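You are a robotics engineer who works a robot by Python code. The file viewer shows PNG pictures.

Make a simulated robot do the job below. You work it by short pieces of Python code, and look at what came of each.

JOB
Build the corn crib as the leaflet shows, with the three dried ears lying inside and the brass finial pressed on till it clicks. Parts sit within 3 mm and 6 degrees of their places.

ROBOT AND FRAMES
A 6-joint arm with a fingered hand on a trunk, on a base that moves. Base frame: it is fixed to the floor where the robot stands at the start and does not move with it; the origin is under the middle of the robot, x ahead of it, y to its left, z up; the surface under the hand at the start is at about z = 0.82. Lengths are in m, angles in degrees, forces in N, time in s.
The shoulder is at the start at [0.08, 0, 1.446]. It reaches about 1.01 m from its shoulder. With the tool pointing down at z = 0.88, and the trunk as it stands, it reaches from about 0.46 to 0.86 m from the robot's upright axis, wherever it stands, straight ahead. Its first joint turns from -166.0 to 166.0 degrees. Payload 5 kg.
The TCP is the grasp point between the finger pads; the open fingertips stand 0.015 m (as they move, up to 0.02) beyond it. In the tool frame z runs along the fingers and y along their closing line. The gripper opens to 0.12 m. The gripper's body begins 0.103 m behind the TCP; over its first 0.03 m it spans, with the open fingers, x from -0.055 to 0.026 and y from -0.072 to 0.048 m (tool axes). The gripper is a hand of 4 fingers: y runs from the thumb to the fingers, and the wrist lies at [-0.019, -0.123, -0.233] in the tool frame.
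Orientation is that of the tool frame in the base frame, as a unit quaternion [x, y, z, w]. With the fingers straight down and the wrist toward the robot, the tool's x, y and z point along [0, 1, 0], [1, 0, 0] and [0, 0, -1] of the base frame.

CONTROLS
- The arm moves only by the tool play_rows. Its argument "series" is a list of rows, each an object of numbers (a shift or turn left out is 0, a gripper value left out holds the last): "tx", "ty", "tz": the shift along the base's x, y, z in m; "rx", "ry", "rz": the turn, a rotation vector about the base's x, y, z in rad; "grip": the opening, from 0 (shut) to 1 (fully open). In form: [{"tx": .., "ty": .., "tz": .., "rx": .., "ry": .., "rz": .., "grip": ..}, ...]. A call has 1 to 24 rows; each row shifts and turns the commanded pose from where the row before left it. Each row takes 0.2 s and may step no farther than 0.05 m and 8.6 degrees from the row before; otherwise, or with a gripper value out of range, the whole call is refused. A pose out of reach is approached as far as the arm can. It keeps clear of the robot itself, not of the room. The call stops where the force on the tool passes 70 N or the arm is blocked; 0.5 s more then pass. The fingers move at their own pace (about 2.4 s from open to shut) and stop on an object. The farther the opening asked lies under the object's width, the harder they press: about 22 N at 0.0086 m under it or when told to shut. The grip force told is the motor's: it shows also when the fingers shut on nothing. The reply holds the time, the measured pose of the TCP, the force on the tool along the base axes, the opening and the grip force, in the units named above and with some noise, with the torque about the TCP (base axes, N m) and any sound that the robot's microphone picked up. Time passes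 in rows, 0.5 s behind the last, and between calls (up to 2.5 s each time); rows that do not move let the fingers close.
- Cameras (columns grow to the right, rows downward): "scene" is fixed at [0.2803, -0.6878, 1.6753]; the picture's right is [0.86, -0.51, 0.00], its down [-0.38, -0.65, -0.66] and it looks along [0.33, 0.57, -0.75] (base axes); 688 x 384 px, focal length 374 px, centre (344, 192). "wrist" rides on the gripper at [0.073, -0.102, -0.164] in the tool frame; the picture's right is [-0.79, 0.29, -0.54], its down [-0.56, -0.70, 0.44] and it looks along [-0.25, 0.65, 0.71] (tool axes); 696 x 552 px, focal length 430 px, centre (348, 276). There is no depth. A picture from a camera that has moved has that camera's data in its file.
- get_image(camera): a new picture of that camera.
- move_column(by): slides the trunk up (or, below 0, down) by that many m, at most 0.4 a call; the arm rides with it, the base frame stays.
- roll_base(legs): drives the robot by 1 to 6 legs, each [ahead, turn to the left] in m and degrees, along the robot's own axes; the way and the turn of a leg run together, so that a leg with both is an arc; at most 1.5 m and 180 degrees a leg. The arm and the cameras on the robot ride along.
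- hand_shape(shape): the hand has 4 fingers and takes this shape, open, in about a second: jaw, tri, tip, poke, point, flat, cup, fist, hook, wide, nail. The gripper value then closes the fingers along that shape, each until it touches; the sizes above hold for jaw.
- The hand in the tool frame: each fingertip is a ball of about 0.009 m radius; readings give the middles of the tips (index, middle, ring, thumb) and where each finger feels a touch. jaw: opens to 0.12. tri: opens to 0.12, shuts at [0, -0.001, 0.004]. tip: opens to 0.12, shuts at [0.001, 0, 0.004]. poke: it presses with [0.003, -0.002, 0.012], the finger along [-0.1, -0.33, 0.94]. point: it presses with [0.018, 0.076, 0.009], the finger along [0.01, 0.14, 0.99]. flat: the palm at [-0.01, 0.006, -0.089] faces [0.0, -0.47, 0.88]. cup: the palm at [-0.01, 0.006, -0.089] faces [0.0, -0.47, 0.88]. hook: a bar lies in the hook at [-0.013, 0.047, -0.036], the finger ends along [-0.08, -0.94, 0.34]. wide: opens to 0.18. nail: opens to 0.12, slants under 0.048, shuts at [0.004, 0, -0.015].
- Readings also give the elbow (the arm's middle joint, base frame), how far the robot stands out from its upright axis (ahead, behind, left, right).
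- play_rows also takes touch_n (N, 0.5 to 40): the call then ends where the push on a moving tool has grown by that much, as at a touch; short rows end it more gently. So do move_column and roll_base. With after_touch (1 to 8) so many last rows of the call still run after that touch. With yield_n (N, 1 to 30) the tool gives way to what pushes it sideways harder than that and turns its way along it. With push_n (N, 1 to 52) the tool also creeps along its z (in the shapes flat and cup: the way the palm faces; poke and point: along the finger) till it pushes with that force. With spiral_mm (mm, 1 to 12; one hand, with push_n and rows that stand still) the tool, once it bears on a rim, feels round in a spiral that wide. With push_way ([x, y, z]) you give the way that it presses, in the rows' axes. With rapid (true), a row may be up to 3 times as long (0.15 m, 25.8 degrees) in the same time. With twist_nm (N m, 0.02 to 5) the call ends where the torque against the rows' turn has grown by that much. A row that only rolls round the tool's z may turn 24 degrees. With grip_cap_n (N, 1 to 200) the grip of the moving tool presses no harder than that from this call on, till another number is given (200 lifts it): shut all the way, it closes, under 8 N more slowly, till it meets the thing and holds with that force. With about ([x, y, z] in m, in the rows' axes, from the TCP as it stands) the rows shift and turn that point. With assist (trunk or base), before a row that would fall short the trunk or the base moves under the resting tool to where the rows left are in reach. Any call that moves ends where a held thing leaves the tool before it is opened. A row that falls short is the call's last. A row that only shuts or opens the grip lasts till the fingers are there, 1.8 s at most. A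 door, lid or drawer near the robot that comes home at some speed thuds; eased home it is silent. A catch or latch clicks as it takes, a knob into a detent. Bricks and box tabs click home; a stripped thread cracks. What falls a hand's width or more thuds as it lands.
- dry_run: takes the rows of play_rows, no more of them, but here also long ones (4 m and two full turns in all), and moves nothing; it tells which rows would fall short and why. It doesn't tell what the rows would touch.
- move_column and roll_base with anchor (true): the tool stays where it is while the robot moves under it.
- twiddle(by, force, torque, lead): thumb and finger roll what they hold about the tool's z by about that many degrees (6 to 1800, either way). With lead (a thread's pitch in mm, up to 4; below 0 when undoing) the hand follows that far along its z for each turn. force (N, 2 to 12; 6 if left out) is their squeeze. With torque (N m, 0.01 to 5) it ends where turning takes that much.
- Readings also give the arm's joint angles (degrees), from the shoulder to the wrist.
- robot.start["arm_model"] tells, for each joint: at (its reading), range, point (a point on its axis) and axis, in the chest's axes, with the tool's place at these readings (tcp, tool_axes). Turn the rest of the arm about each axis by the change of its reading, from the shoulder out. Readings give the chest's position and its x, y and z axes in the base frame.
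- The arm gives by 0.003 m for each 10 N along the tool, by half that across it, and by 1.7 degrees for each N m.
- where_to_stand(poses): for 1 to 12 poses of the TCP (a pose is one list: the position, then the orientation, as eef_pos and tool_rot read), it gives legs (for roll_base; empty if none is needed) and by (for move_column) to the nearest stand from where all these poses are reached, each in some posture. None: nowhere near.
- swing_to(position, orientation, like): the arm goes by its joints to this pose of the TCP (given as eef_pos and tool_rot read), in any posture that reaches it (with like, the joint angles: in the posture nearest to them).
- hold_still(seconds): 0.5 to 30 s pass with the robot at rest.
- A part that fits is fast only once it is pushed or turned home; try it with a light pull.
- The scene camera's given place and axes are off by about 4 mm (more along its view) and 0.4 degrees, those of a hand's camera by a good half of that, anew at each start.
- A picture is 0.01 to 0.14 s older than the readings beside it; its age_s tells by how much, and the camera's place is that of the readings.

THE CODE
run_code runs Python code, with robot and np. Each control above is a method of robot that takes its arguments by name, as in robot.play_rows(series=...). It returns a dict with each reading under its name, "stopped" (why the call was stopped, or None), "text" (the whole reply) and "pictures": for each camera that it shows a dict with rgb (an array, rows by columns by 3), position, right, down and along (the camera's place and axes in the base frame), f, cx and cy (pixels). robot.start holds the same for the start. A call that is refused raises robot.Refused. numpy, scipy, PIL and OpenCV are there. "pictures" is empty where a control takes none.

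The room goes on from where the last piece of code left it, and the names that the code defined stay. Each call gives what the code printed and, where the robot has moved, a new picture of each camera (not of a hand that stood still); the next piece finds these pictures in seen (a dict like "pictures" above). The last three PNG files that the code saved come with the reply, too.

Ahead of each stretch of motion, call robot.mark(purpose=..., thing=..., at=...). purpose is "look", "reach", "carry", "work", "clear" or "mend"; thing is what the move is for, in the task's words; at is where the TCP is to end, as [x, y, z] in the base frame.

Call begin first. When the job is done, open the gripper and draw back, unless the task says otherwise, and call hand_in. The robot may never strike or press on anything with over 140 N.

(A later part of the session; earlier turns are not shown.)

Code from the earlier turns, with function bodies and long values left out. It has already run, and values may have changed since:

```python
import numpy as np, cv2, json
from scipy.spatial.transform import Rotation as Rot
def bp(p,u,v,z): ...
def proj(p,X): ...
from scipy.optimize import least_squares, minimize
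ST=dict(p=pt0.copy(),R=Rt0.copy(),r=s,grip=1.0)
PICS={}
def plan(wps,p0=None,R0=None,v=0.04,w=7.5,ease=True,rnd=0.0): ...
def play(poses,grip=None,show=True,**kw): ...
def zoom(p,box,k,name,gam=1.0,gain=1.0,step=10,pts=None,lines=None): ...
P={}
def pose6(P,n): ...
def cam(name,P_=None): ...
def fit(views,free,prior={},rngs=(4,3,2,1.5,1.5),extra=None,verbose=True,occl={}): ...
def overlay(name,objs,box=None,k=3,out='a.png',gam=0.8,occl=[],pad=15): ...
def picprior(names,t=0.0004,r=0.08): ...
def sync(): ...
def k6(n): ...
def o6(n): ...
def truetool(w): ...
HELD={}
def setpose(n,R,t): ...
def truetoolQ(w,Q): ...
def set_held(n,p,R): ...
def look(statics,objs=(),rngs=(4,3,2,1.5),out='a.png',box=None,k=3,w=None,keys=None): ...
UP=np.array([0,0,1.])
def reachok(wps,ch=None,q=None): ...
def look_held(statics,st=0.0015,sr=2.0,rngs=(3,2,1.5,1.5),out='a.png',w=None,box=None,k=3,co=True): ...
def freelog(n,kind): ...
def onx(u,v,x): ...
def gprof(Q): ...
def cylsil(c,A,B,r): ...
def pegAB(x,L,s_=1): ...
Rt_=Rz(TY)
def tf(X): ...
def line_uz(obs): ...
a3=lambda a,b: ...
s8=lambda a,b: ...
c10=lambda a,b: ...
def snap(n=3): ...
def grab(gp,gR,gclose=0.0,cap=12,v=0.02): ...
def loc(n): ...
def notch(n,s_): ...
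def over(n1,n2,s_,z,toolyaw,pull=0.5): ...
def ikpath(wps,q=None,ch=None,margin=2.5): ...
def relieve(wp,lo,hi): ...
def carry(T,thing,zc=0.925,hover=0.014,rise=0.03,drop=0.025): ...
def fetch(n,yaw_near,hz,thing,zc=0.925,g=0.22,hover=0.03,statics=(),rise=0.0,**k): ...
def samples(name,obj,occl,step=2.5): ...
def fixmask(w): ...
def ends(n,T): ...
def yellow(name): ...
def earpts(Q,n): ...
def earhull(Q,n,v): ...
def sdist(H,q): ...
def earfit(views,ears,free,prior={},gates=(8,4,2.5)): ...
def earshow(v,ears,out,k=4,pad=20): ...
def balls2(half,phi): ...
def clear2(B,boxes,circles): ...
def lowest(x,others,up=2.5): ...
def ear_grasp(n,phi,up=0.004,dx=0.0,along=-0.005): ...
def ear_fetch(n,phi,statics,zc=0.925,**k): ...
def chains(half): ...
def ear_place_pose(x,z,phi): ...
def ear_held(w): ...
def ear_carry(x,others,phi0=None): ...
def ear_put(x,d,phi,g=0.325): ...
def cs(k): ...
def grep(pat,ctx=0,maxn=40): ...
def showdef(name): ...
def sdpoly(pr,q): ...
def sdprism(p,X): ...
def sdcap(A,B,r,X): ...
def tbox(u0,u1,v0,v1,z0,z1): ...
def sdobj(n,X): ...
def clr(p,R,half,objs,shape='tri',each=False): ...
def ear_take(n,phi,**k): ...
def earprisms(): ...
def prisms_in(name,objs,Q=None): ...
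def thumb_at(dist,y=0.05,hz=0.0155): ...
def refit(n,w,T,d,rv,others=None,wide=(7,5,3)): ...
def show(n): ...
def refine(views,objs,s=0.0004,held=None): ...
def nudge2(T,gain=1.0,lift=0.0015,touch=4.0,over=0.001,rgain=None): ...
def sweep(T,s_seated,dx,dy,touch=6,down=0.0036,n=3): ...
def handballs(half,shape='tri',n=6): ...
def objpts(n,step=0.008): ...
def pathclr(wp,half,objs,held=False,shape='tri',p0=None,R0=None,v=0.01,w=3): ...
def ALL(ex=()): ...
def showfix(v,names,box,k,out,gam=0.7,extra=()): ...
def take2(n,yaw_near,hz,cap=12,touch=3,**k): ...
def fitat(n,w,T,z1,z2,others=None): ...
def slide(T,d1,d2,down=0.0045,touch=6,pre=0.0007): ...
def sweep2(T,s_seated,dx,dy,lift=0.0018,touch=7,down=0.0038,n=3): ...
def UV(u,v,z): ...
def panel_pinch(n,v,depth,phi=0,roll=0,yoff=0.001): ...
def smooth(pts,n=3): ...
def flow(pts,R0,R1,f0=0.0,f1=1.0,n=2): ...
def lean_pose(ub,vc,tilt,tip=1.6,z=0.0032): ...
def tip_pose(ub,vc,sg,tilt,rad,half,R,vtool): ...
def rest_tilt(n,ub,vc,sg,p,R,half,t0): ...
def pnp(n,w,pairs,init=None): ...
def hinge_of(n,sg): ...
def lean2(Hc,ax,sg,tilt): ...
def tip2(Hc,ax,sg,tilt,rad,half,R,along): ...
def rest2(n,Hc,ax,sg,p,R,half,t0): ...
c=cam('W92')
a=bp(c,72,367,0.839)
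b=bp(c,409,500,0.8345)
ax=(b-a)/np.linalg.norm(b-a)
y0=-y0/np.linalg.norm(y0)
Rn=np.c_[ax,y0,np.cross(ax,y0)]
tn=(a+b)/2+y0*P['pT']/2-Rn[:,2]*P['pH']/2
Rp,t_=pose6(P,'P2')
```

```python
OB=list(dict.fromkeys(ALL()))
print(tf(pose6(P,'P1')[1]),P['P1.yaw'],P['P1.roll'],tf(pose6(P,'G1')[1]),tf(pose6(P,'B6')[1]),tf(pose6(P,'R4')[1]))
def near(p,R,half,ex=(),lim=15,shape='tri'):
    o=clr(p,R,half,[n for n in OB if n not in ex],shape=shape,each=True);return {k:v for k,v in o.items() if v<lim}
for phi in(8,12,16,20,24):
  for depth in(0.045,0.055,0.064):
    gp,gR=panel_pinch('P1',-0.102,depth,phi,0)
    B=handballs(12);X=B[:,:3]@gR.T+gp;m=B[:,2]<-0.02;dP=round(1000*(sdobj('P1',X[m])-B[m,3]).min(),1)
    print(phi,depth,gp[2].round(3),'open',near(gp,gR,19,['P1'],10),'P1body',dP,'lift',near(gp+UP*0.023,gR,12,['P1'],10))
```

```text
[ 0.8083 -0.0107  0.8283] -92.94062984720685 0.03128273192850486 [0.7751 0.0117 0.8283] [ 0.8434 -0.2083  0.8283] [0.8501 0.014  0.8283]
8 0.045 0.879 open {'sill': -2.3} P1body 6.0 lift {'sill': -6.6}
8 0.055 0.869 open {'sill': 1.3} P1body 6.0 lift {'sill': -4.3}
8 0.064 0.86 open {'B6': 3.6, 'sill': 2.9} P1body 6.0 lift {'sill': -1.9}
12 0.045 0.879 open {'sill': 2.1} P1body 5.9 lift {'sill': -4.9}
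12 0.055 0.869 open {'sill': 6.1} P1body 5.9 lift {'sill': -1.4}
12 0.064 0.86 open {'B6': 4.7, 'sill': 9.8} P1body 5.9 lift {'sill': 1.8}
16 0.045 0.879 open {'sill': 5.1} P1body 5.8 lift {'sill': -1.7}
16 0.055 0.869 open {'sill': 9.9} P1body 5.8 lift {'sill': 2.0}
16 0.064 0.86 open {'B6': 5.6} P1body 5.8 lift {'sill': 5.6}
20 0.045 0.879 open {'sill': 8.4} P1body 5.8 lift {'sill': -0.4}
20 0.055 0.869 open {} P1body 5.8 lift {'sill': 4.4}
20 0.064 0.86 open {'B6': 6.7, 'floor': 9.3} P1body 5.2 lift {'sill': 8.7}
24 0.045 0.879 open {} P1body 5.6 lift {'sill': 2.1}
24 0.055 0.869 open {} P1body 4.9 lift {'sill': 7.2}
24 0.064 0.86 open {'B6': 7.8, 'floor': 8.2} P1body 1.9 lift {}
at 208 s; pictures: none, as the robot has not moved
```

```python
sync();print(ST['p'])
gp,gR=panel_pinch('P1',-0.102,0.064,16,0)
Vv=UV(0,1,0);Uu=UV(1,0,0)
pre=gp-Vv*0.046+UP*0.002
p0=ST['p']
wp=flow([p0,p0+UP*0.042,UV(0.70,-0.10,0.902),UV(0.765,-0.149,0.882),pre],ST['R'],gR,0.08,0.8)
for h in(42,19): o=pathclr(wp,h,OB)
o=pathclr([(gp,gR)],19,OB,p0=pre,R0=gR)
reachok(wp+[(gp,gR)]);print(ikpath(wp)[0],len(plan(wp)))
showdef('torows');showdef('grab');showdef('look_held');showdef('take2')
```

```text
[0.5881 0.0308 0.8601]
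hand {'B6': (8.8, 1.0), 'P1': (-2.7, 0.83), 'P2': (24.9, 0.0), 'floor': (6.9, 1.0), 'table': (11.2, 1.0), 'sill': (9.7, 1.0), 'finial': (9.4, 0.51)}
hand {'B6': (6.9, 1.0), 'P1': (0.4, 0.83), 'P2': (17.1, 0.0), 'floor': (12.5, 1.0), 'table': (16.8, 1.0), 'sill': (13.4, 1.0), 'finial': (13.8, 0.43)}
hand {'R4': (16.3, 1.0), 'B6': (5.6, 1.0), 'G1': (18.5, 1.0), 'P1': (4.9, 1.0), 'floor': (10.5, 1.0), 'table': (14.8, 1.0), 'sill': (13.6, 0.0), 'hold1': (23.8, 1.0)}
ik err 0.0 qmin [ -4.  -2.  75.  -7. -87. -30.] qmax [ 25.  18. 116.  23. -43.  19.] end [ 18.  16.  78.  18. -43. -22.]
1.9834512887960533e-05 10
# torows code4 def torows(poses,p0=None,R0=None,grip=None):
    p=ST['p'] if p0 is None else p0;R=ST['R'] if R0 is None else R0
    rows=[]
    for i,(a,b) in enumerate(poses):
        d=a-p;rv=Rot.from_matrix(b@R.T).as_rotvec()
        row=dict(tx=float(d[0]),ty=float(d[1]),tz=float(d[2]),rx=float(rv[0]),ry=float(rv[1]),rz=float(rv[2]))
        if grip is not None:
            gi=grip[i] if hasattr(grip,'__len__') else grip
            if gi is not None: row['grip']=float(gi)
        rows.append(row);p,R=a,b
    return rows

# grab code49 def grab(gp,gR,gclose=0.0,cap=12,v=0.02):
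    ps=plan([(gp,gR)],v=v);ps=ps+[ps[-1]]*2
    return play(ps,grip=[None]*(len(ps)-1)+[gclose],grip_cap_n=cap)

# look_held code25 def look_held(statics,st=0.0015,sr=2.0,rngs=(3,2,1.5,1.5),out='a.png',w=None,box=None,k=3,co=True):
    w=w or snap();n=HELD['n'];p,R=truetool(w);setpose(n,R@HELD['R'],p+R@HELD['t'])
    if co: coarse_held(w)
    if statics:
        fit({w:list(statics)},k6(w),picprior([w],0.0008,0.15),rngs=(5,3),occl={w:[n]},verbose=False)
        p,R=truetool(w);setpose(n,R@HELD['R'],p+R@HELD['t'])
    def ex(Q):
        p,R=truetoolQ(w,Q);Ro,to=pose6(Q,n)
        return np.r_[((to-p)@R-HELD['t'])/st,np.degrees(Rot.from_matrix(R.T@Ro@HELD['R'].T).as_rotvec())/sr]
    fit({w:list(statics)+[n]},k6(w)+o6(n),picprior([w],0.0008,0.15),rngs=rngs,extra=ex)
    p,R=truetool(w);ST['p'],ST['R']=p,R;set_held(n,p,R)
    if out: overlay(w,list(statics)+[n],box=box or (60,120,560,552),k=k,out=out)
    return w

# take2 code110 def take2(n,yaw_near,hz,cap=12,touch=3,**k):
    gp,gR=grasp_pose(n,yaw_near,hz,**k);ps=plan([(gp,gR)],v=0.005,ease=False)
    r=play(ps,touch_n=touch)
    if r['stopped']: print('contact on the way down',gp);return None
    play([ps[-1]],grip=0.0,grip_cap_n=cap);w=snap();set_held(n,ST['p'],ST['R']);return w
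at 208 s; pictures: none, as the robot has not moved
```

```python
pre=gp-Vv*0.050+UP*0.002
wp=flow([p0,p0+UP*0.044,UV(0.66,-0.075,0.905),UV(0.74,-0.162,0.890),UV(0.80,-0.163,0.865),pre],ST['R'],gR,0.08,0.75)
o1=pathclr(wp,42,OB);o=pathclr(wp,19,OB)
if min(v[0] for v in o.values())>5 and min(v[0] for v in o1.values())>3:
    robot.mark(purpose='reach',thing='second green roof panel',at=gp.tolist())
    ps=plan(wp,v=0.035);g=[None]+[0.17]*(len(ps)-1)
    r=play(ps,grip=g)
    w=look(['G1','B6'],['P1'],box=(0,0,696,552),k=2)
```

```text
hand {'B6': (8.8, 1.0), 'G2': (24.8, 0.92), 'P1': (15.2, 0.78), 'floor': (6.9, 1.0), 'table': (11.2, 1.0), 'sill': (9.7, 1.0), 'finial': (11.7, 0.49)}
hand {'B6': (6.9, 1.0), 'P1': (15.7, 1.0), 'P2': (17.2, 0.0), 'floor': (12.5, 1.0), 'table': (16.8, 1.0), 'sill': (13.4, 1.0), 'finial': (14.0, 0.46)}
t=211.3 p=[0.7987, -0.1953, 0.8623] F=[0.5, -0.6, -0.3] T=[-0.01, 0.0, 0.01] w=0.0186 gf=0.1 q=[23.8, 18.5, 0.0, 74.7, 23.3, -44.7, -29.9] stop=None | joints allow a turn about the tool's z of: [130.0, -80.0]
W93 [ 0.7986 -0.1943  0.8622] [ -3.23 -15.87  -0.13]
W93.tx=-0.96±0.20; W93.ty=0.10±0.31; W93.tz=0.92±0.18; W93.rx=0.09±0.08; W93.ry=0.10±0.05; W93.rz=-0.01±0.06; P1.x=806.51±0.29; P1.y=-52.35±0.13; P1.yaw=-92.98±0.17
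W93/G1:156,0.25  W93/B6:103,0.28  W93/P1:115,0.24
at 211 s; pictures: scene, wrist, a.png
```

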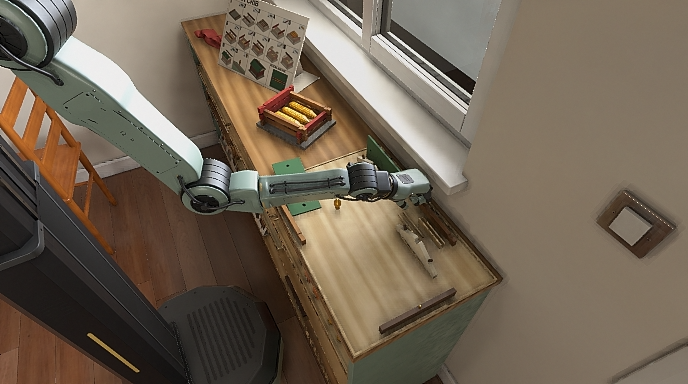

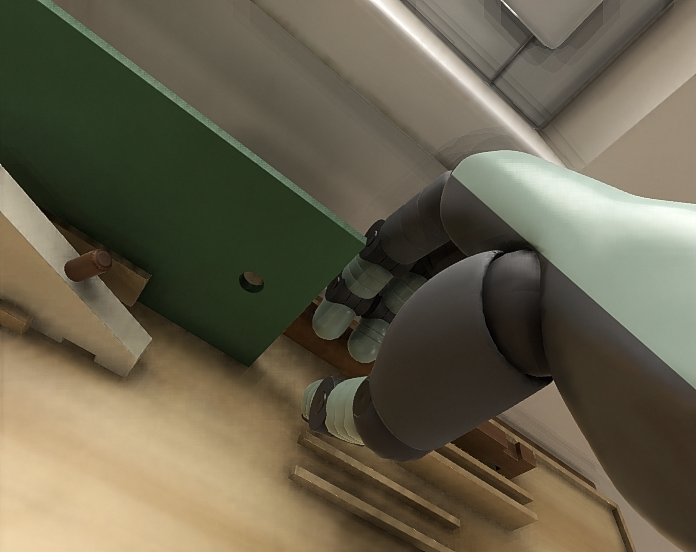

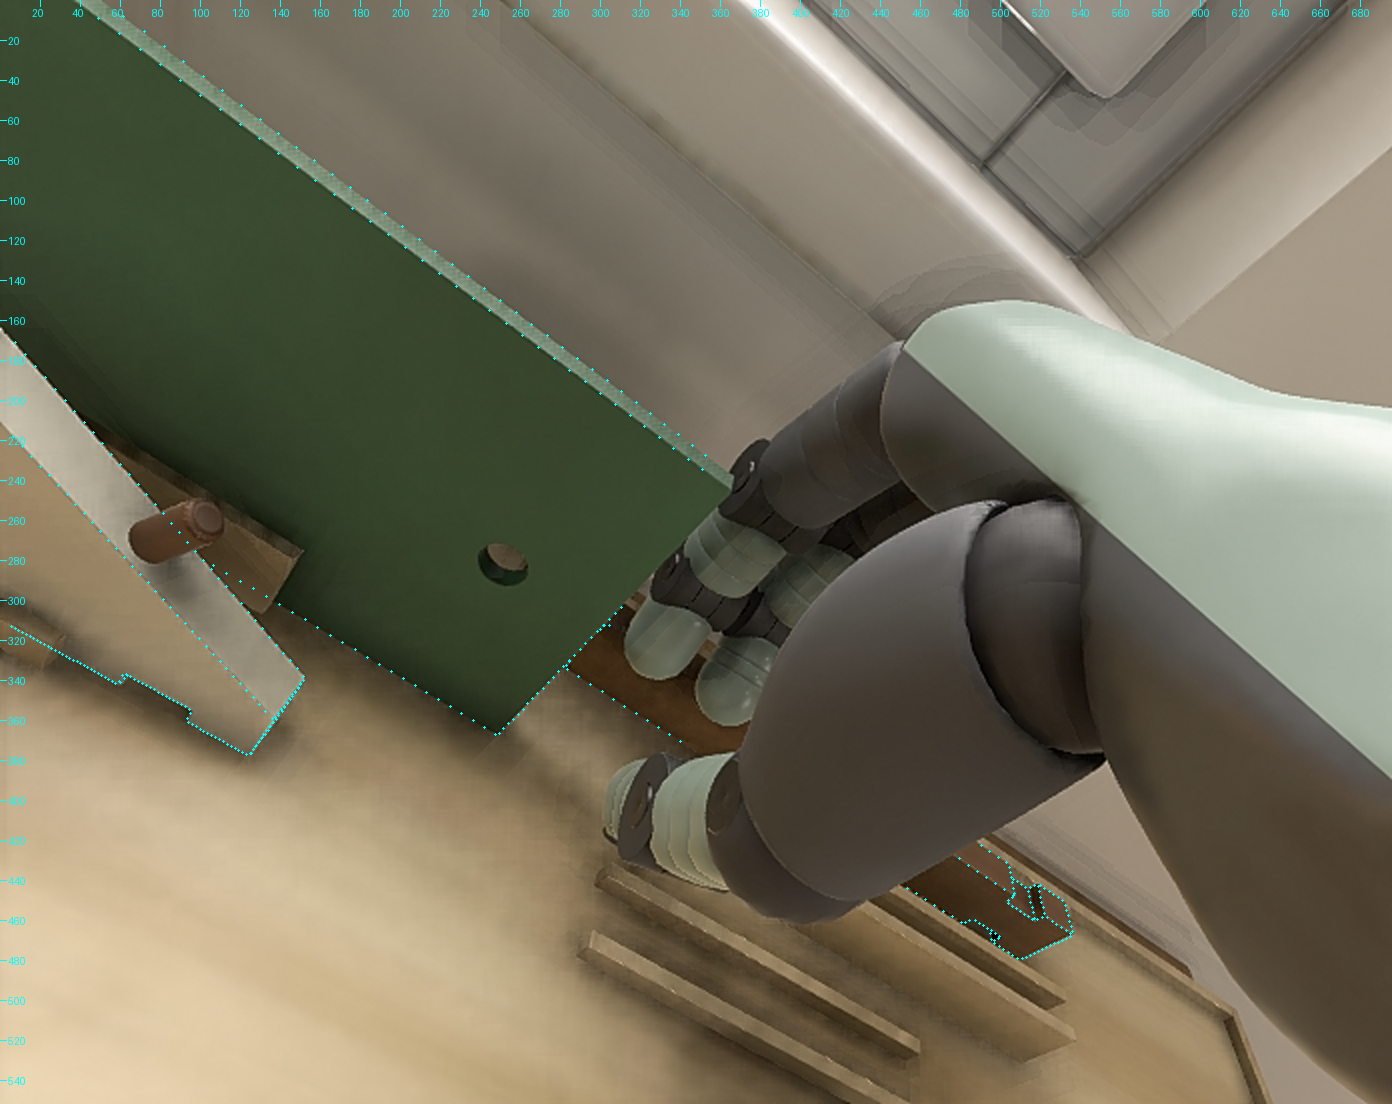

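```python
gp,gR=panel_pinch('P1',-0.102,0.064,16,0)
print(tf(gp),tf(ST['p']));o=pathclr([(gp,gR)],18.3,OB)
mid=gp-Vv*0.034+UP*0.0005
r=play(plan([(mid,gR),(gp,gR)],v=0.005,ease=False),touch_n=3)
if not r['stopped']:
    r=play([(gp,gR)],grip=0.0,grip_cap_n=16)
    w=snap();set_held('P1',ST['p'],ST['R']);w=look_held(['G1','B6'],w=w,co=False,box=(0,0,696,552),k=2)
    print(r['text'])
```

```text
[ 0.8078 -0.102   0.8602] [ 0.8085 -0.1523  0.8615]
hand {'R4': (16.5, 1.0), 'B6': (6.3, 1.0), 'G1': (18.7, 1.0), 'P1': (4.0, 0.6), 'floor': (10.7, 1.0), 'table': (15.0, 1.0), 'sill': (13.6, 0.0), 'hold1': (23.4, 1.0)}
t=213.9 p=[0.8009, -0.1431, 0.8602] F=[0.4, 0.5, 0.3] T=[0.03, 0.02, -0.02] w=0.0186 gf=0.0 q=[18.4, 16.0, 0.0, 78.1, 18.0, -43.7, -23.0] stop=None | joints allow a turn about the tool's z of: [140.0, -90.0]
t=215.4 p=[0.8007, -0.1428, 0.8598] F=[-1.6, 0.6, 0.2] T=[0.0, 0.03, -0.01] w=0.001 gf=16.1 q=[18.4, 16.0, 0.0, 78.0, 18.1, -43.8, -23.0] stop=None | mean force: [-0.22, 0.2, 0.19] ; touch: [[0.0108, 0.0021, 0.004], [-0.0125, 0.0011, 0.0034], -, [0.0001, -0.0042, 0.0057]] ; joints allow a turn about the tool's z of: [140.0, -90.0]
W94 [ 0.8004 -0.1424  0.8599] [ -2.79 -15.73  -0.02]
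in hand [90.2919 -6.9432 30.7811] [-179.82    0.03  164.3 ]
W94.tx=0.53±0.17; W94.ty=0.07±0.27; W94.tz=-0.27±0.15; W94.rx=0.08±0.07; W94.ry=-0.07±0.05; W94.rz=-0.09±0.05; P1.x=806.47±1.07; P1.y=-52.45±1.50; P1.z=829.14±1.09; P1.yaw=-92.91±1.05; P1.pitch=-0.14±0.53; P1.roll=-0.53±0.98
W94/G1:295,0.20  W94/B6:127,0.24  W94/P1:35,0.03
in hand [90.2916 -6.6549 30.4574] [-179.78    0.16  163.73]
t: 215.4
eef_pos: [0.8007, -0.1428, 0.8598]
tool_rot: [0.716, 0.684, 0.095, 0.1]
contact_force: [-1.6, 0.6, 0.2]
mean force: [-0.22, 0.2, 0.19]
wrist_torque: [0.0, 0.03, -0.01]
gripper_width: 0.001
gripper_force: 16.1
shape: tri
fingertips: [[0.011, 0.0086, 0.0051], [-0.0127, 0.0084, 0.0035], [-0.0336, -0.0084, -0.0708], [0.0007, -0.0112, 0.0027]]
touch: [[0.0108, 0.0021, 0.004], [-0.0125, 0.0011, 0.0034], -, [0.0001, -0.0042, 0.0057]]
joint angles: [18.4, 16.0, 0.0, 78.0, 18.1, -43.8, -23.0]
elbow: [0.2957, -0.0472, 1.0664]
joints allow a turn about the tool's z of: [140.0, -90.0]
trunk travel left (down, up): [-0.725, 0.115]
robot x, y, heading: [0.0779, 0.0021, 0.0]
stands out: [0.776, 0.296, 0.338, 0.338]
chest position: [0.0711, -0.0005, 1.4461]
chest axes: [[1.0, 0.0009, 0.0], [-0.0009, 1.0, -0.0001], [0.0, 0.0001, 1.0]]
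at 215 s; pictures: scene, wrist, a.png
```

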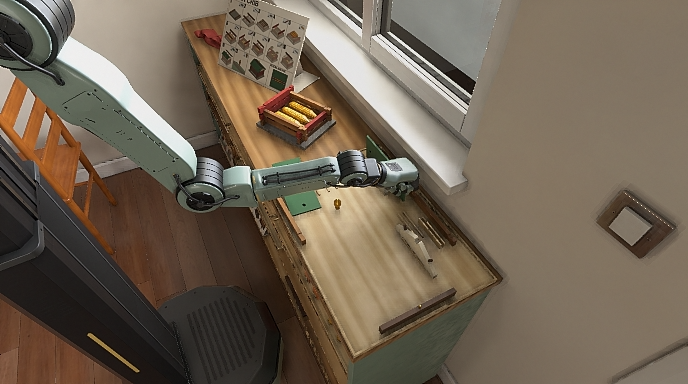

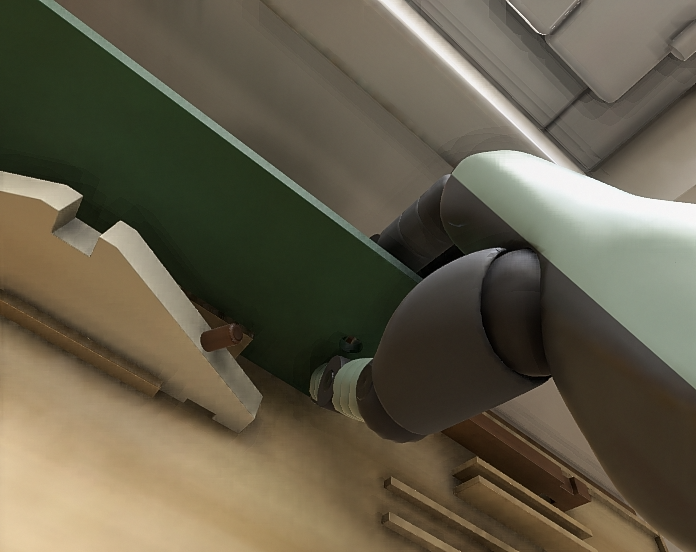

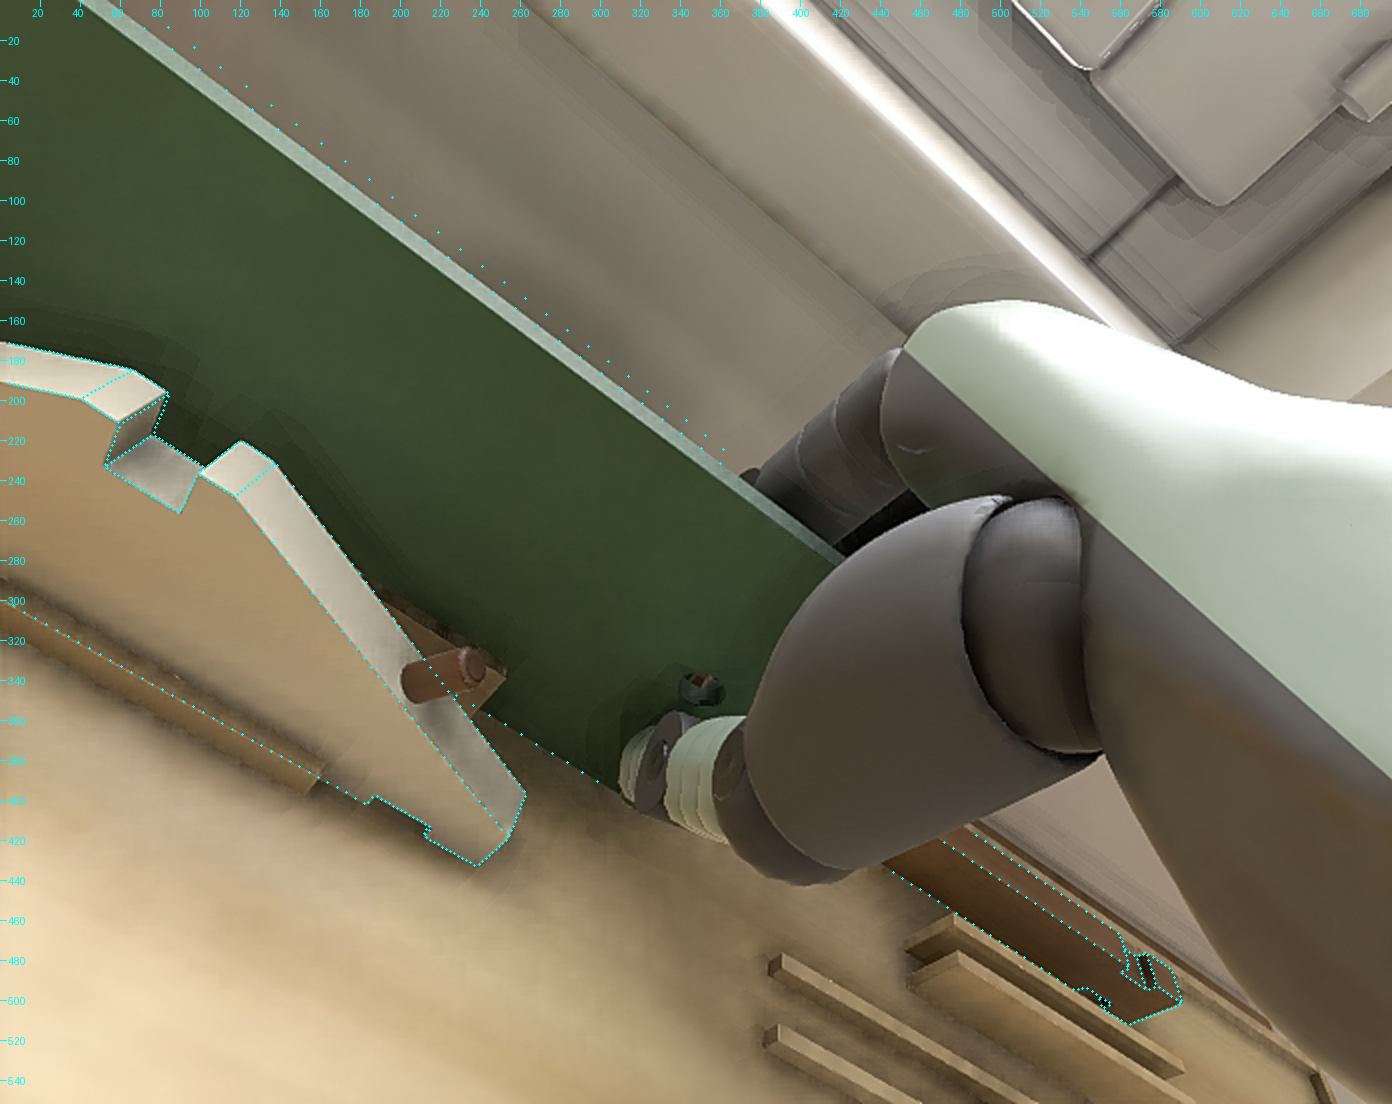

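```python
P['P1.roll']=3.0
fit({'W94':['G1','B6','P1']},k6('W94')+o6('P1'),{**picprior(['W94'],0.0012,0.2),'P1.y':(-0.0524,0.0005),'P1.z':(0.8285,0.0005),'P1.x':(0.8065,0.001)},rngs=(6,4,2,1.5))
ST['p'],ST['R']=truetool('W94');set_held('P1',ST['p'],ST['R'])
p0=ST['p'].copy();print(near(p0+UP*0.024,ST['R'],10,['P1']))
robot.mark(purpose='carry',thing='second green roof panel (out of the way of the red log)',at=UV(0.634,-0.007,0.862).tolist())
r=play([(p0+UP*h,ST['R']) for h in(0.004,0.011,0.018,0.024)])
w=snap();zoom(PICS['S'+w[1:]],(330,110,470,230),7,'b.png')
```

```text
W94.tx=0.56±0.18; W94.ty=0.15±0.31; W94.tz=-0.31±0.16; W94.rx=0.11±0.08; W94.ry=-0.07±0.05; W94.rz=-0.07±0.05; P1.x=806.47±0.80; P1.y=-52.40±0.50; P1.z=828.23±0.40; P1.yaw=-91.59±1.06; P1.pitch=0.52±0.54; P1.roll=1.88±0.51
W94/G1:296,0.20  W94/B6:127,0.24  W94/P1:61,0.10
in hand [90.3507 -6.9013 31.3845] [179.13  -0.82 166.12]
{'sill': 6.9}
t=216.8 p=[0.8013, -0.1448, 0.884] F=[-1.3, 0.6, -0.1] T=[-0.09, 0.05, 0.01] w=0.0005 gf=15.7 q=[18.5, 16.0, 0.0, 82.2, 17.0, -47.6, -21.4] stop=None | touch: [[0.0117, 0.002, 0.0035], [-0.0122, 0.0018, 0.0036], -, [-0.0002, -0.0042, 0.0056]] ; joints allow a turn about the tool's z of: [140.0, -100.0]
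W95 [ 0.8014 -0.1439  0.8842] [ -2.7  -16.01   0.02]
at 217 s; pictures: scene, wrist, b.png
```

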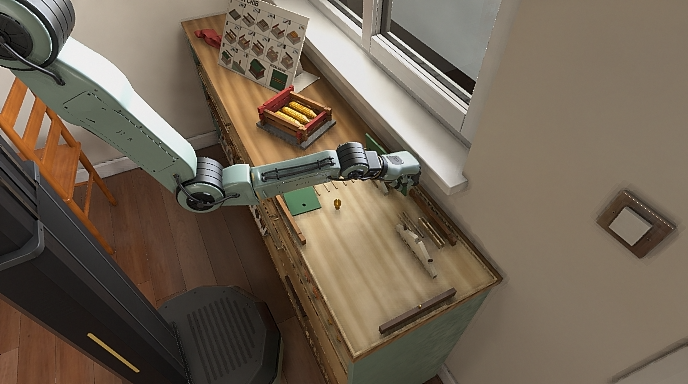

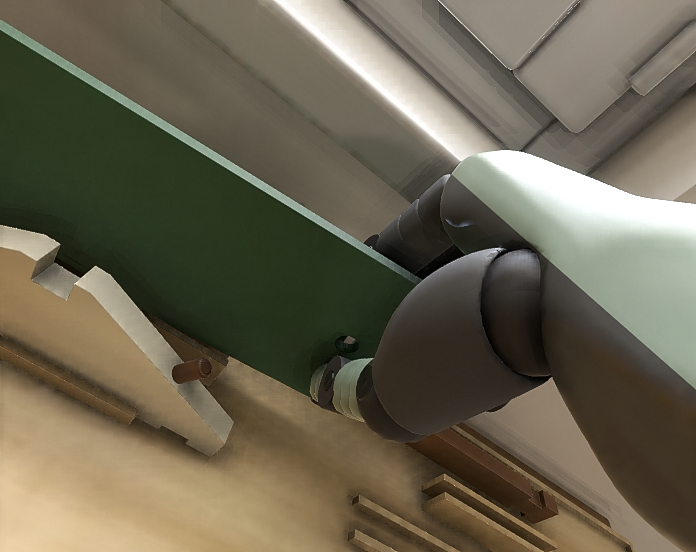

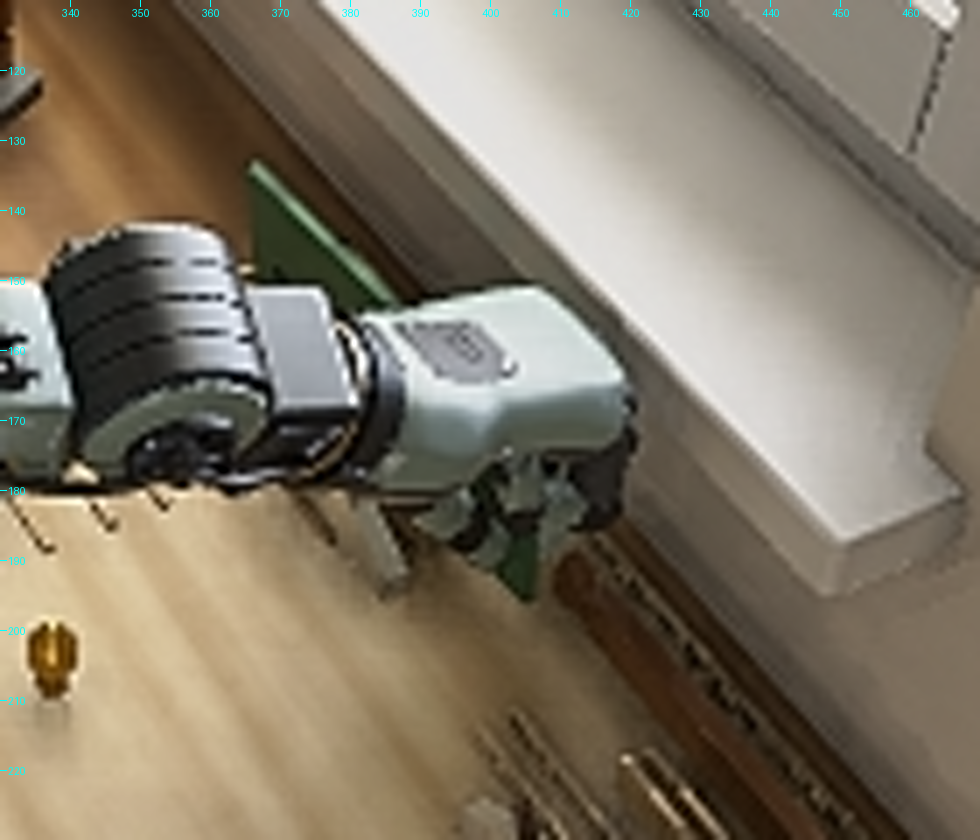

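```python
fit({'W95':['G1','B6']},k6('W95'),picprior(['W95'],0.0012,0.2),rngs=(5,3),verbose=False)
ST['p'],ST['R']=truetool('W95');p,R=ST['p'],ST['R']
Rh,th=R@HELD['R'],p+R@HELD['t'];piv=p+R@np.array([0,-0.001,0.0045])
def heldrot(rv):
    Q=Rot.from_rotvec(Rt_@np.radians(rv)).as_matrix();return Q@Rh,piv+Q@(th-piv)
L2,H_,t2=P['pL']/2,P['pH'],P['pT']/2
c=cam('W95');cs_=cam('S95')
def f(x):
    R_,t_=heldrot(x);o=[]
    A,B=proj(c,np.array([t_+R_@np.array([a,-t2,H_]) for a in(-0.02,0.1)]));n_=np.array([-(B-A)[1],(B-A)[0]]);n_/=np.linalg.norm(n_)
    o+=[(np.array(q)-A)@n_ for q in((0,29),(415,283))]
    o+=list(proj(c,(t_+R_@np.array([0.085,-t2,H_/2]))[None])[0]-(346,343.5))
    o+=list(3*(proj(cs_,(t_+R_@np.array([-L2,0,H_]))[None])[0]-(366.4,133.2)))
    return np.array(o)
s_=least_squares(f,[0,0,0]);print(s_.x,s_.fun.round(1));setpose('P1',*heldrot(s_.x));set_held('P1',p,R)
def fitheld(n,w,statics,st=0.0012,rngs=(4,3,2,1.5),scene=True,occ=()):
    p,R=truetool(w);pv=np.array([0,-0.001,0.0045]);pl=HELD['R'].T@(pv-HELD['t'])
    def ex(Q):
        p,R=truetoolQ(w,Q);Ro,to=pose6(Q,n);return ((to+Ro@pl-p)@R-pv)/st
    V={w:list(statics)+[n]}
    if scene: V['S'+w[1:]]=[n]
    fit(V,k6(w)+o6(n),picprior([w],0.0010,0.2),rngs=rngs,extra=ex);ST['p'],ST['R']=truetool(w);set_held(n,ST['p'],ST['R'])
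fitheld('P1','W95',['G1','B6'],scene=False)
overlay('W95',['G1','B6','P1'],box=(0,0,696,552),k=2);overlay('S95',['P1'],box=(330,110,470,230),k=7,out='b.png')
Rp,t_=pose6(P,'P1')
for X in((-L2,0,0),(-0.05,0,0),(0.05,0,0),(L2,0,0),(-L2,0,H_),(L2,0,H_)): print(tf(t_+Rp@np.array(X)).round(4))
```

```text
[-5.3095 -0.7098  0.2076] [ 0.3 -0.5  0.5 -1.1 -0.1  0.9]
in hand [87.4283 -9.146  39.2964] [177.46   4.24 166.67]
W95.tx=-0.73±0.23; W95.ty=-0.07±0.35; W95.tz=-0.86±0.23; W95.rx=0.11±0.09; W95.ry=0.19±0.05; W95.rz=0.04±0.06; P1.x=808.52±0.87; P1.y=-56.72±1.23; P1.z=843.08±0.75; P1.yaw=-92.52±0.65; P1.pitch=-5.44±0.36; P1.roll=2.41±0.38
W95/G1:277,0.22  W95/B6:129,0.25  W95/P1:73,0.04
in hand [86.9406 -8.4401 41.0123] [178.25   5.12 166.12]
[0.8095 0.0946 0.8327]
[0.81   0.035  0.8383]
[ 0.8108 -0.0645  0.8478]
[ 0.8112 -0.1241  0.8535]
[0.8056 0.1032 0.9234]
[ 0.8073 -0.1155  0.9443]
at 217 s; pictures: a.png, b.png
```

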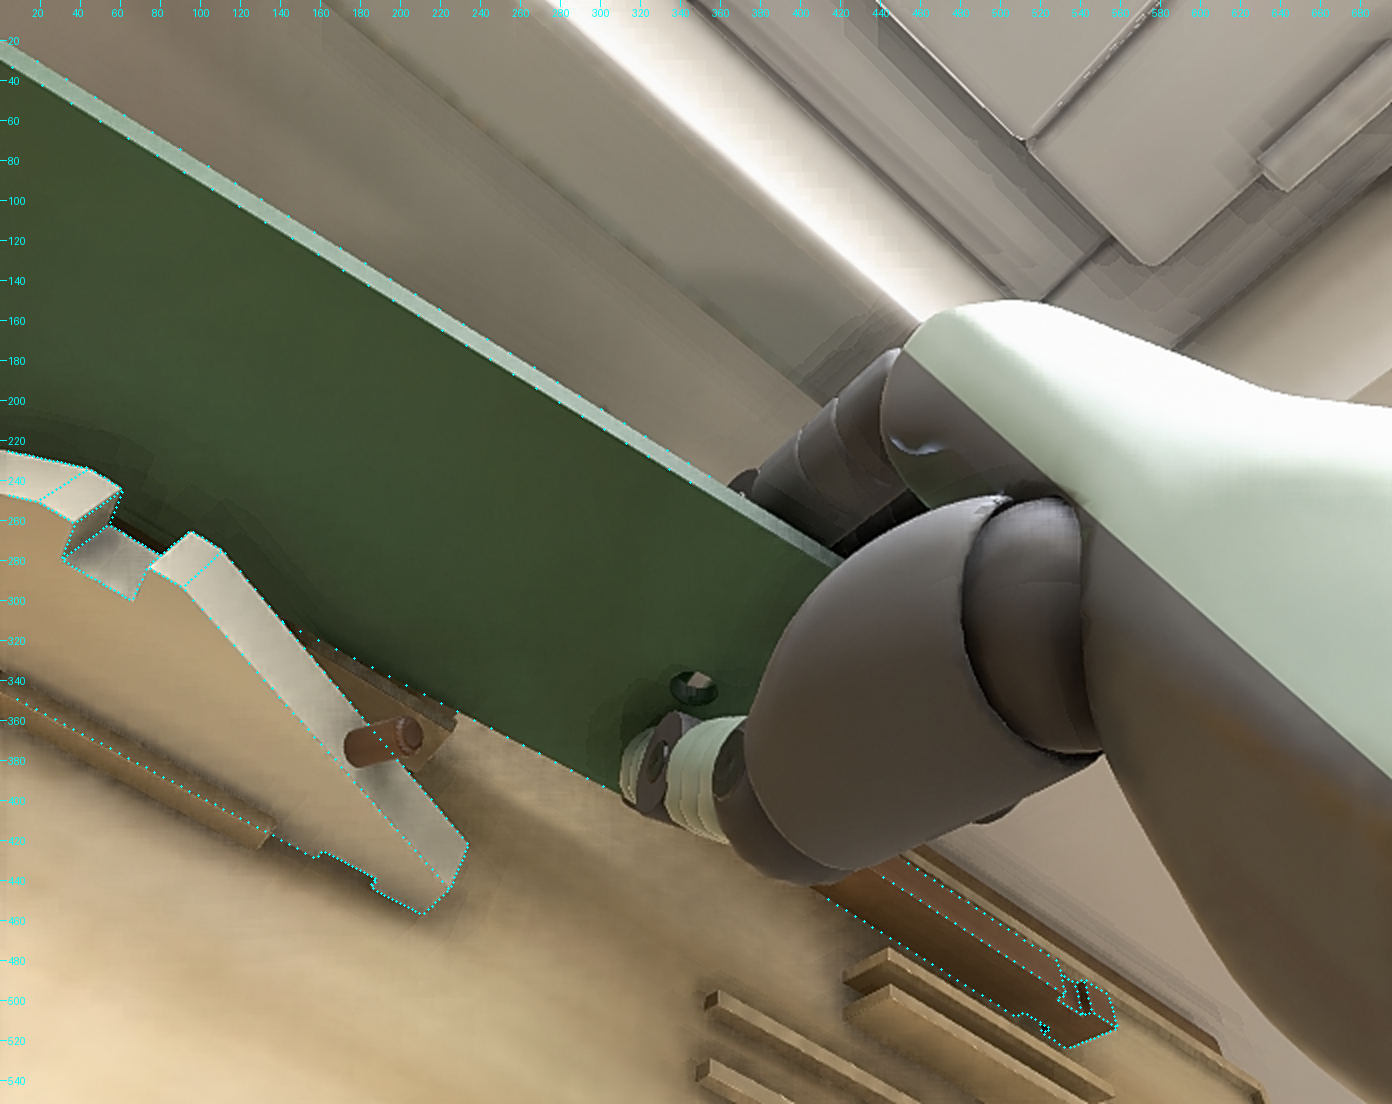

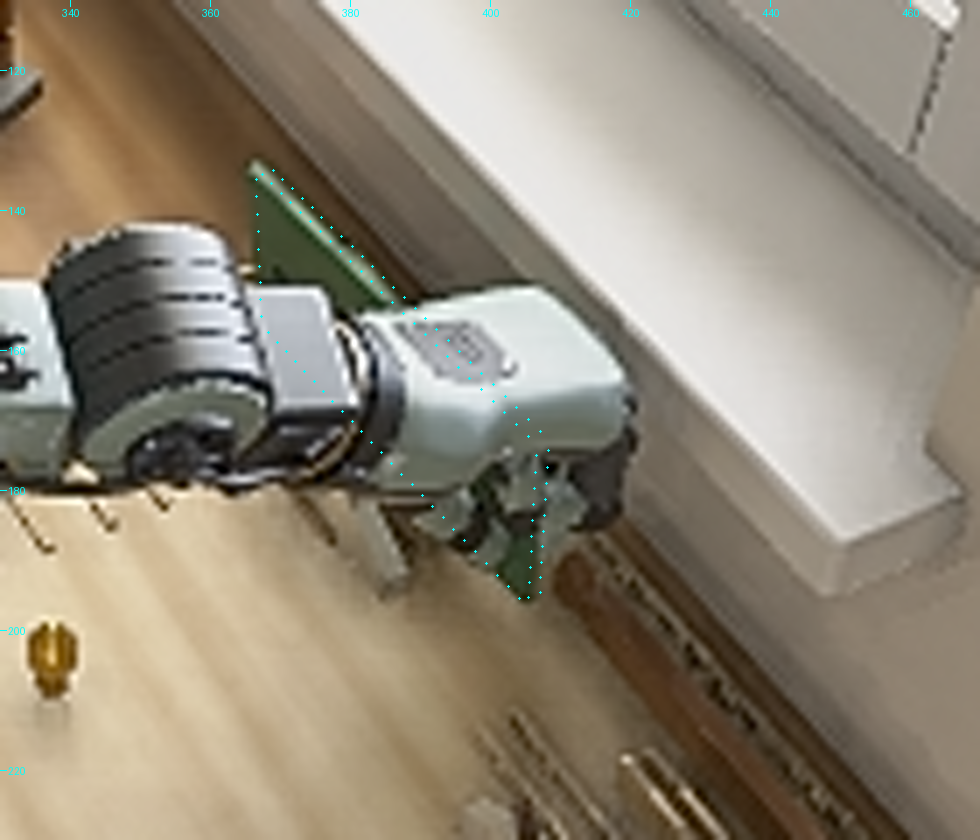

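```python
w=snap();fit({w:['G1','B6']},k6(w),picprior([w],0.0012,0.2),rngs=(5,3),verbose=False)
fitheld('P1',w,['G1','B6'],scene=False)
print(ST['r']['t'] if 't' in ST['r'] else '')
def rotabout(p,R,piv,rv):
    Q=Rot.from_rotvec(Rt_@np.radians(rv)).as_matrix();return piv+Q@(p-piv),Q@R
p0,R0=ST['p'].copy(),ST['R'].copy();piv=p0+R0@np.array([0,-0.001,0.0045])
p1,R1=rotabout(p0,R0,piv,[8,0,0]);p1=p1+UP*0.001
print(near(p1,R1,10,['P1']));reachok([(p1,R1)])
```

```text
W96 [ 0.8014 -0.1439  0.8842] [ -2.7  -16.01   0.02]
W96.tx=-0.73±0.23; W96.ty=-0.06±0.35; W96.tz=-0.86±0.23; W96.rx=0.11±0.09; W96.ry=0.19±0.05; W96.rz=0.04±0.06; P1.x=808.56±0.86; P1.y=-56.71±1.23; P1.z=843.02±0.75; P1.yaw=-92.50±0.65; P1.pitch=-5.42±0.36; P1.roll=2.37±0.38
W96/G1:277,0.22  W96/B6:129,0.27  W96/P1:73,0.05
in hand [86.949  -8.4207 41.0721] [178.23   5.09 166.09]
216.8
{'sill': 5.5}
ik err 0.0 qmin [ 21.  17.  80.  26. -49. -23.] qmax [ 21.  17.  80.  26. -49. -23.] end [ 21.  17.  80.  26. -49. -23.]
at 217 s; pictures: none, as the robot has not moved
```

```python
ps=[]
for a in(2,5,7.5,9):
    p1,R1=rotabout(p0,R0,piv,[a,0,0]);ps.append((p1+UP*0.0008*a/9,R1))
r=play(ps,grip_cap_n=20)
w=snap();fit({w:['G1','B6']},k6(w),picprior([w],0.0012,0.2),rngs=(5,3),verbose=False)
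p,R=truetool(w);setpose('P1',R@HELD['R'],p+R@HELD['t']);overlay(w,['G1','B6','P1'],box=(0,0,696,552),k=2)
overlay('S'+w[1:],['P1'],box=(330,110,470,230),k=7,out='b.png')
```

```text
t=218.0 p=[0.8022, -0.146, 0.8846] F=[0.0, 0.2, -0.7] T=[-0.04, -0.04, 0.0] w=0.0001 gf=19.9 q=[21.9, 17.2, 0.0, 79.4, 27.7, -49.2, -23.8] stop=None | touch: [[0.0108, 0.0022, 0.0037], [-0.0113, 0.0041, 0.0038], -, [0.0003, -0.0041, 0.004]] ; joints allow a turn about the tool's z of: [150.0, -80.0]
W97 [ 0.8015 -0.1451  0.8853] [ -5.21 -16.12   9.35]
at 218 s; pictures: scene, wrist, a.png, b.png
```

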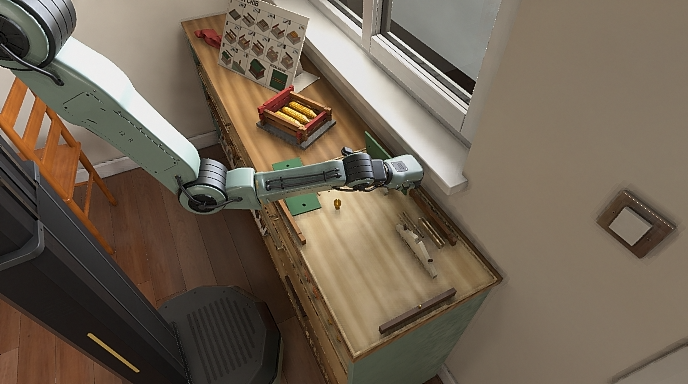

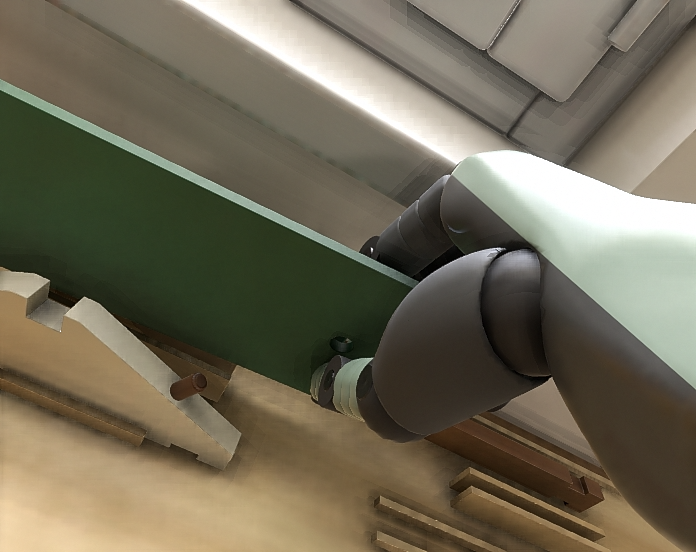

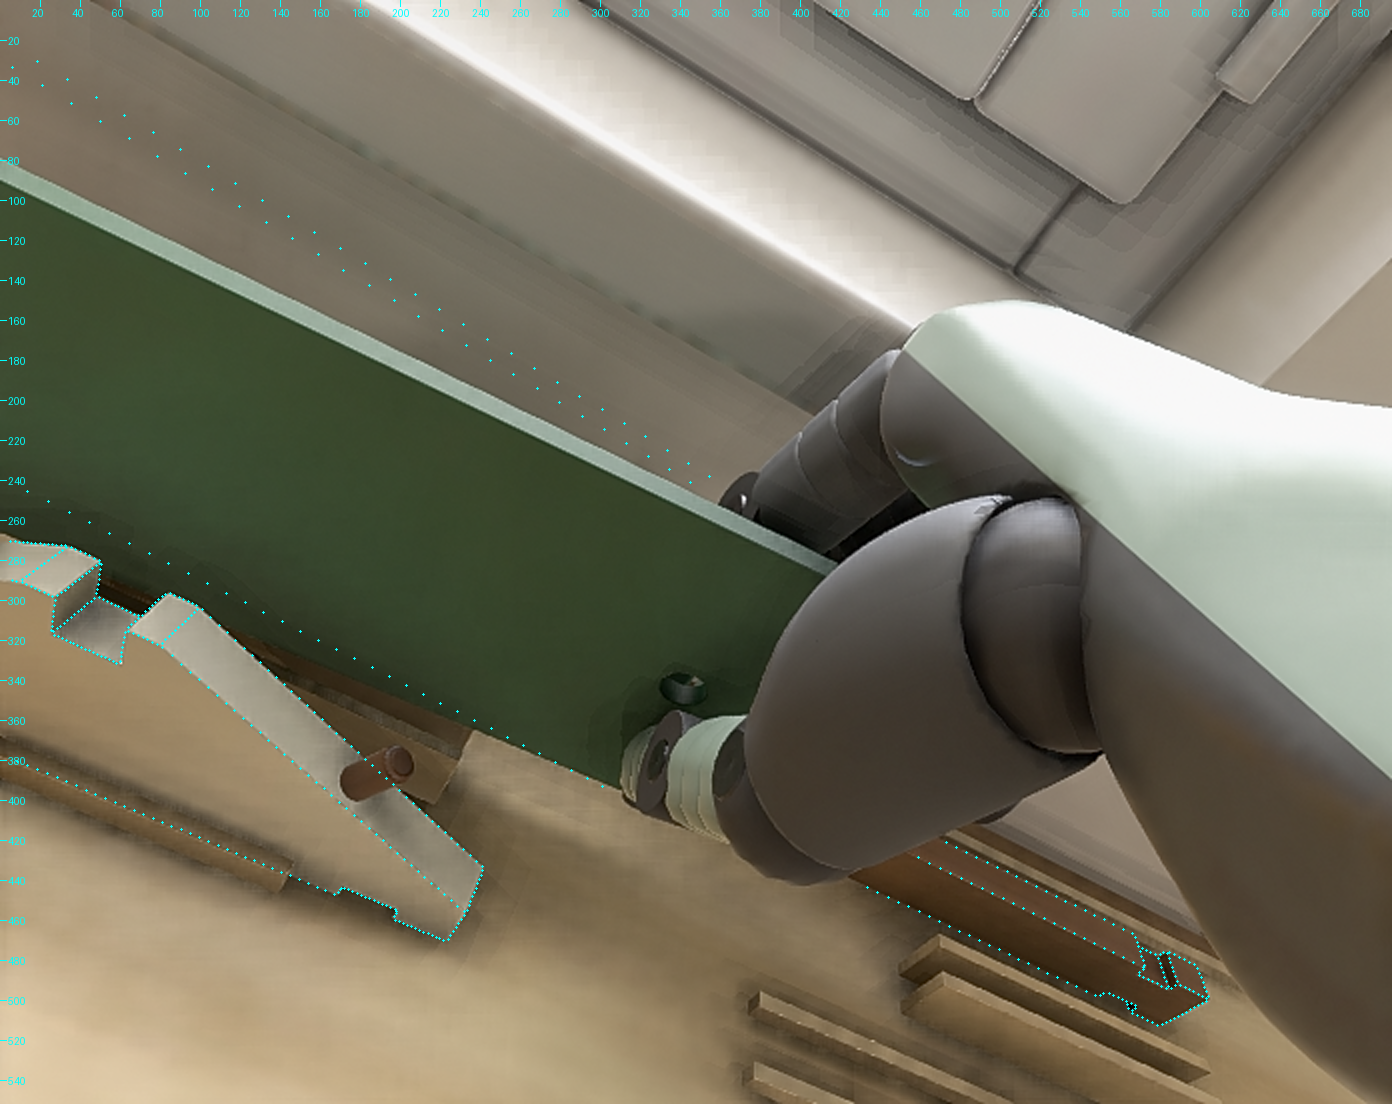

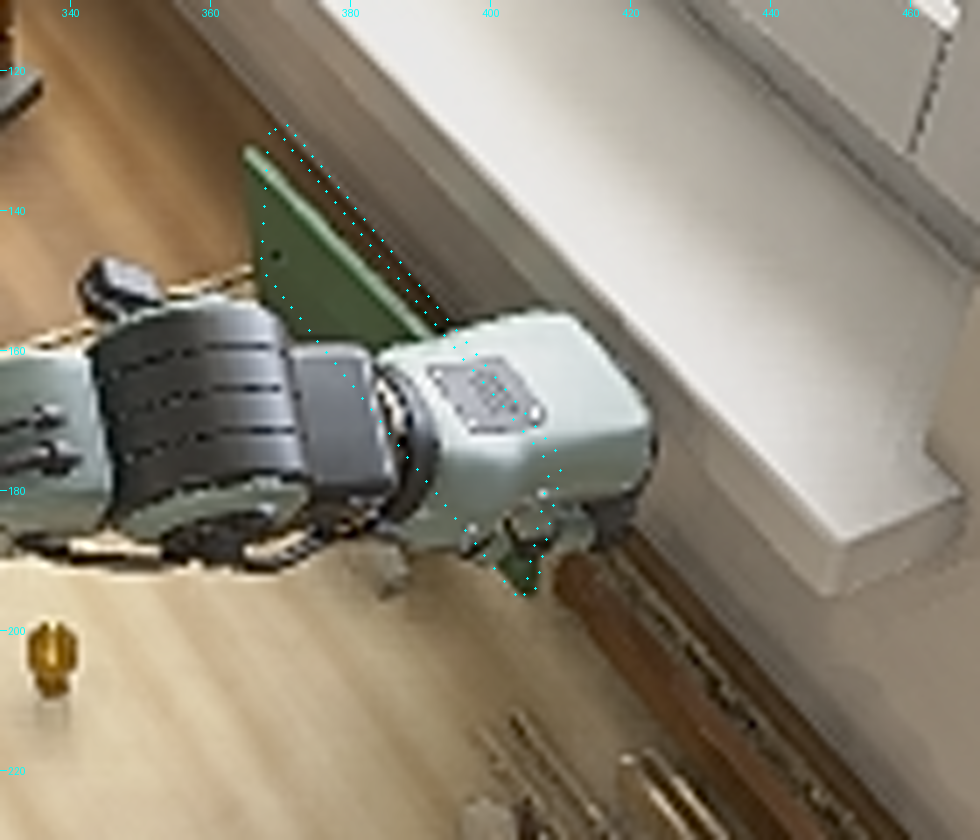

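```python
def rough(w,top,hole,sc):
    p,R=truetool(w);Rh,th=R@HELD['R'],p+R@HELD['t'];piv=p+R@np.array([0,-0.001,0.0045]);c=cam(w);cs_=cam('S'+w[1:])
    def hr(rv):
        Q=Rot.from_rotvec(Rt_@np.radians(rv)).as_matrix();return Q@Rh,piv+Q@(th-piv)
    def f(x):
        R_,t_=hr(x);o=[]
        A,B=proj(c,np.array([t_+R_@np.array([a,-t2,H_]) for a in(-0.02,0.1)]));n_=np.array([-(B-A)[1],(B-A)[0]]);n_/=np.linalg.norm(n_)
        o+=[(np.array(q)-A)@n_ for q in top]
        o+=list(proj(c,(t_+R_@np.array([0.085,-t2,H_/2]))[None])[0]-hole)
        o+=list(3*(proj(cs_,(t_+R_@np.array([-L2,0,H_]))[None])[0]-sc))
        return np.array(o)
    s_=least_squares(f,[0,0,0]);print(s_.x,s_.fun.round(1));setpose('P1',*hr(s_.x));set_held('P1',p,R)
rough('W97',((0,90),(413,286)),(341.5,344),(365.6,131.2))
fitheld('P1','W97',['G1','B6'],scene=True,st=0.002)
overlay('W97',['G1','B6','P1'],box=(0,0,696,552),k=2);overlay('S97',['P1'],box=(330,110,470,230),k=7,out='b.png')
Rp,t_=pose6(P,'P1')
for X in((-L2,0,0),(-0.05,0,0),(0.05,0,0),(L2,0,0),(-L2,0,H_),(L2,0,H_)): print(tf(t_+Rp@np.array(X)).round(4))
print(ST['r']['fingertips'],ST['r']['touch'])
print((np.array(ST['r']['fingertips'])-HELD['t'])@HELD['R']*1000)
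```

```text
[-5.3613 -2.5585  1.7483] [ 0.5 -0.4  0.3 -0.9 -0.2  1.7]
in hand [ 83.1835 -12.17    48.1857] [174.91   9.76 168.05]
W97.tx=-1.01±0.27; W97.ty=-0.01±0.38; W97.tz=-0.64±0.22; W97.rx=0.13±0.10; W97.ry=0.08±0.05; W97.rz=0.17±0.06; P1.x=808.61±0.46; P1.y=-55.04±1.32; P1.z=849.51±0.52; P1.yaw=-91.23±0.33; P1.pitch=-1.90±0.23; P1.roll=6.03±0.26
W97/G1:265,0.30  W97/B6:137,0.35  W97/P1:81,0.19  S97/P1:79,0.28
in hand [ 82.4476 -10.9793  48.5375] [175.46  10.12 169.03]
[0.807  0.0967 0.8459]
[0.8089 0.0369 0.8479]
[ 0.8119 -0.063   0.8512]
[ 0.8137 -0.1228  0.8532]
[0.7974 0.0994 0.9366]
[ 0.8041 -0.1201  0.9439]
[[0.0113, 0.0077, 0.0048], [-0.0103, 0.0088, 0.005], [-0.0331, -0.0052, -0.0771], [-0.0012, -0.0115, 0.0031]] [[0.0108, 0.0022, 0.0037], [-0.0113, 0.0041, 0.0038], None, [0.0003, -0.0041, 0.004]]
[[ 78.9643   6.9778  32.2461]
 [100.2118   7.1349  28.2052]
 [135.9257 -22.992  100.8215]
 [ 90.0326 -12.737   28.1717]]
at 218 s; pictures: a.png, b.png
```

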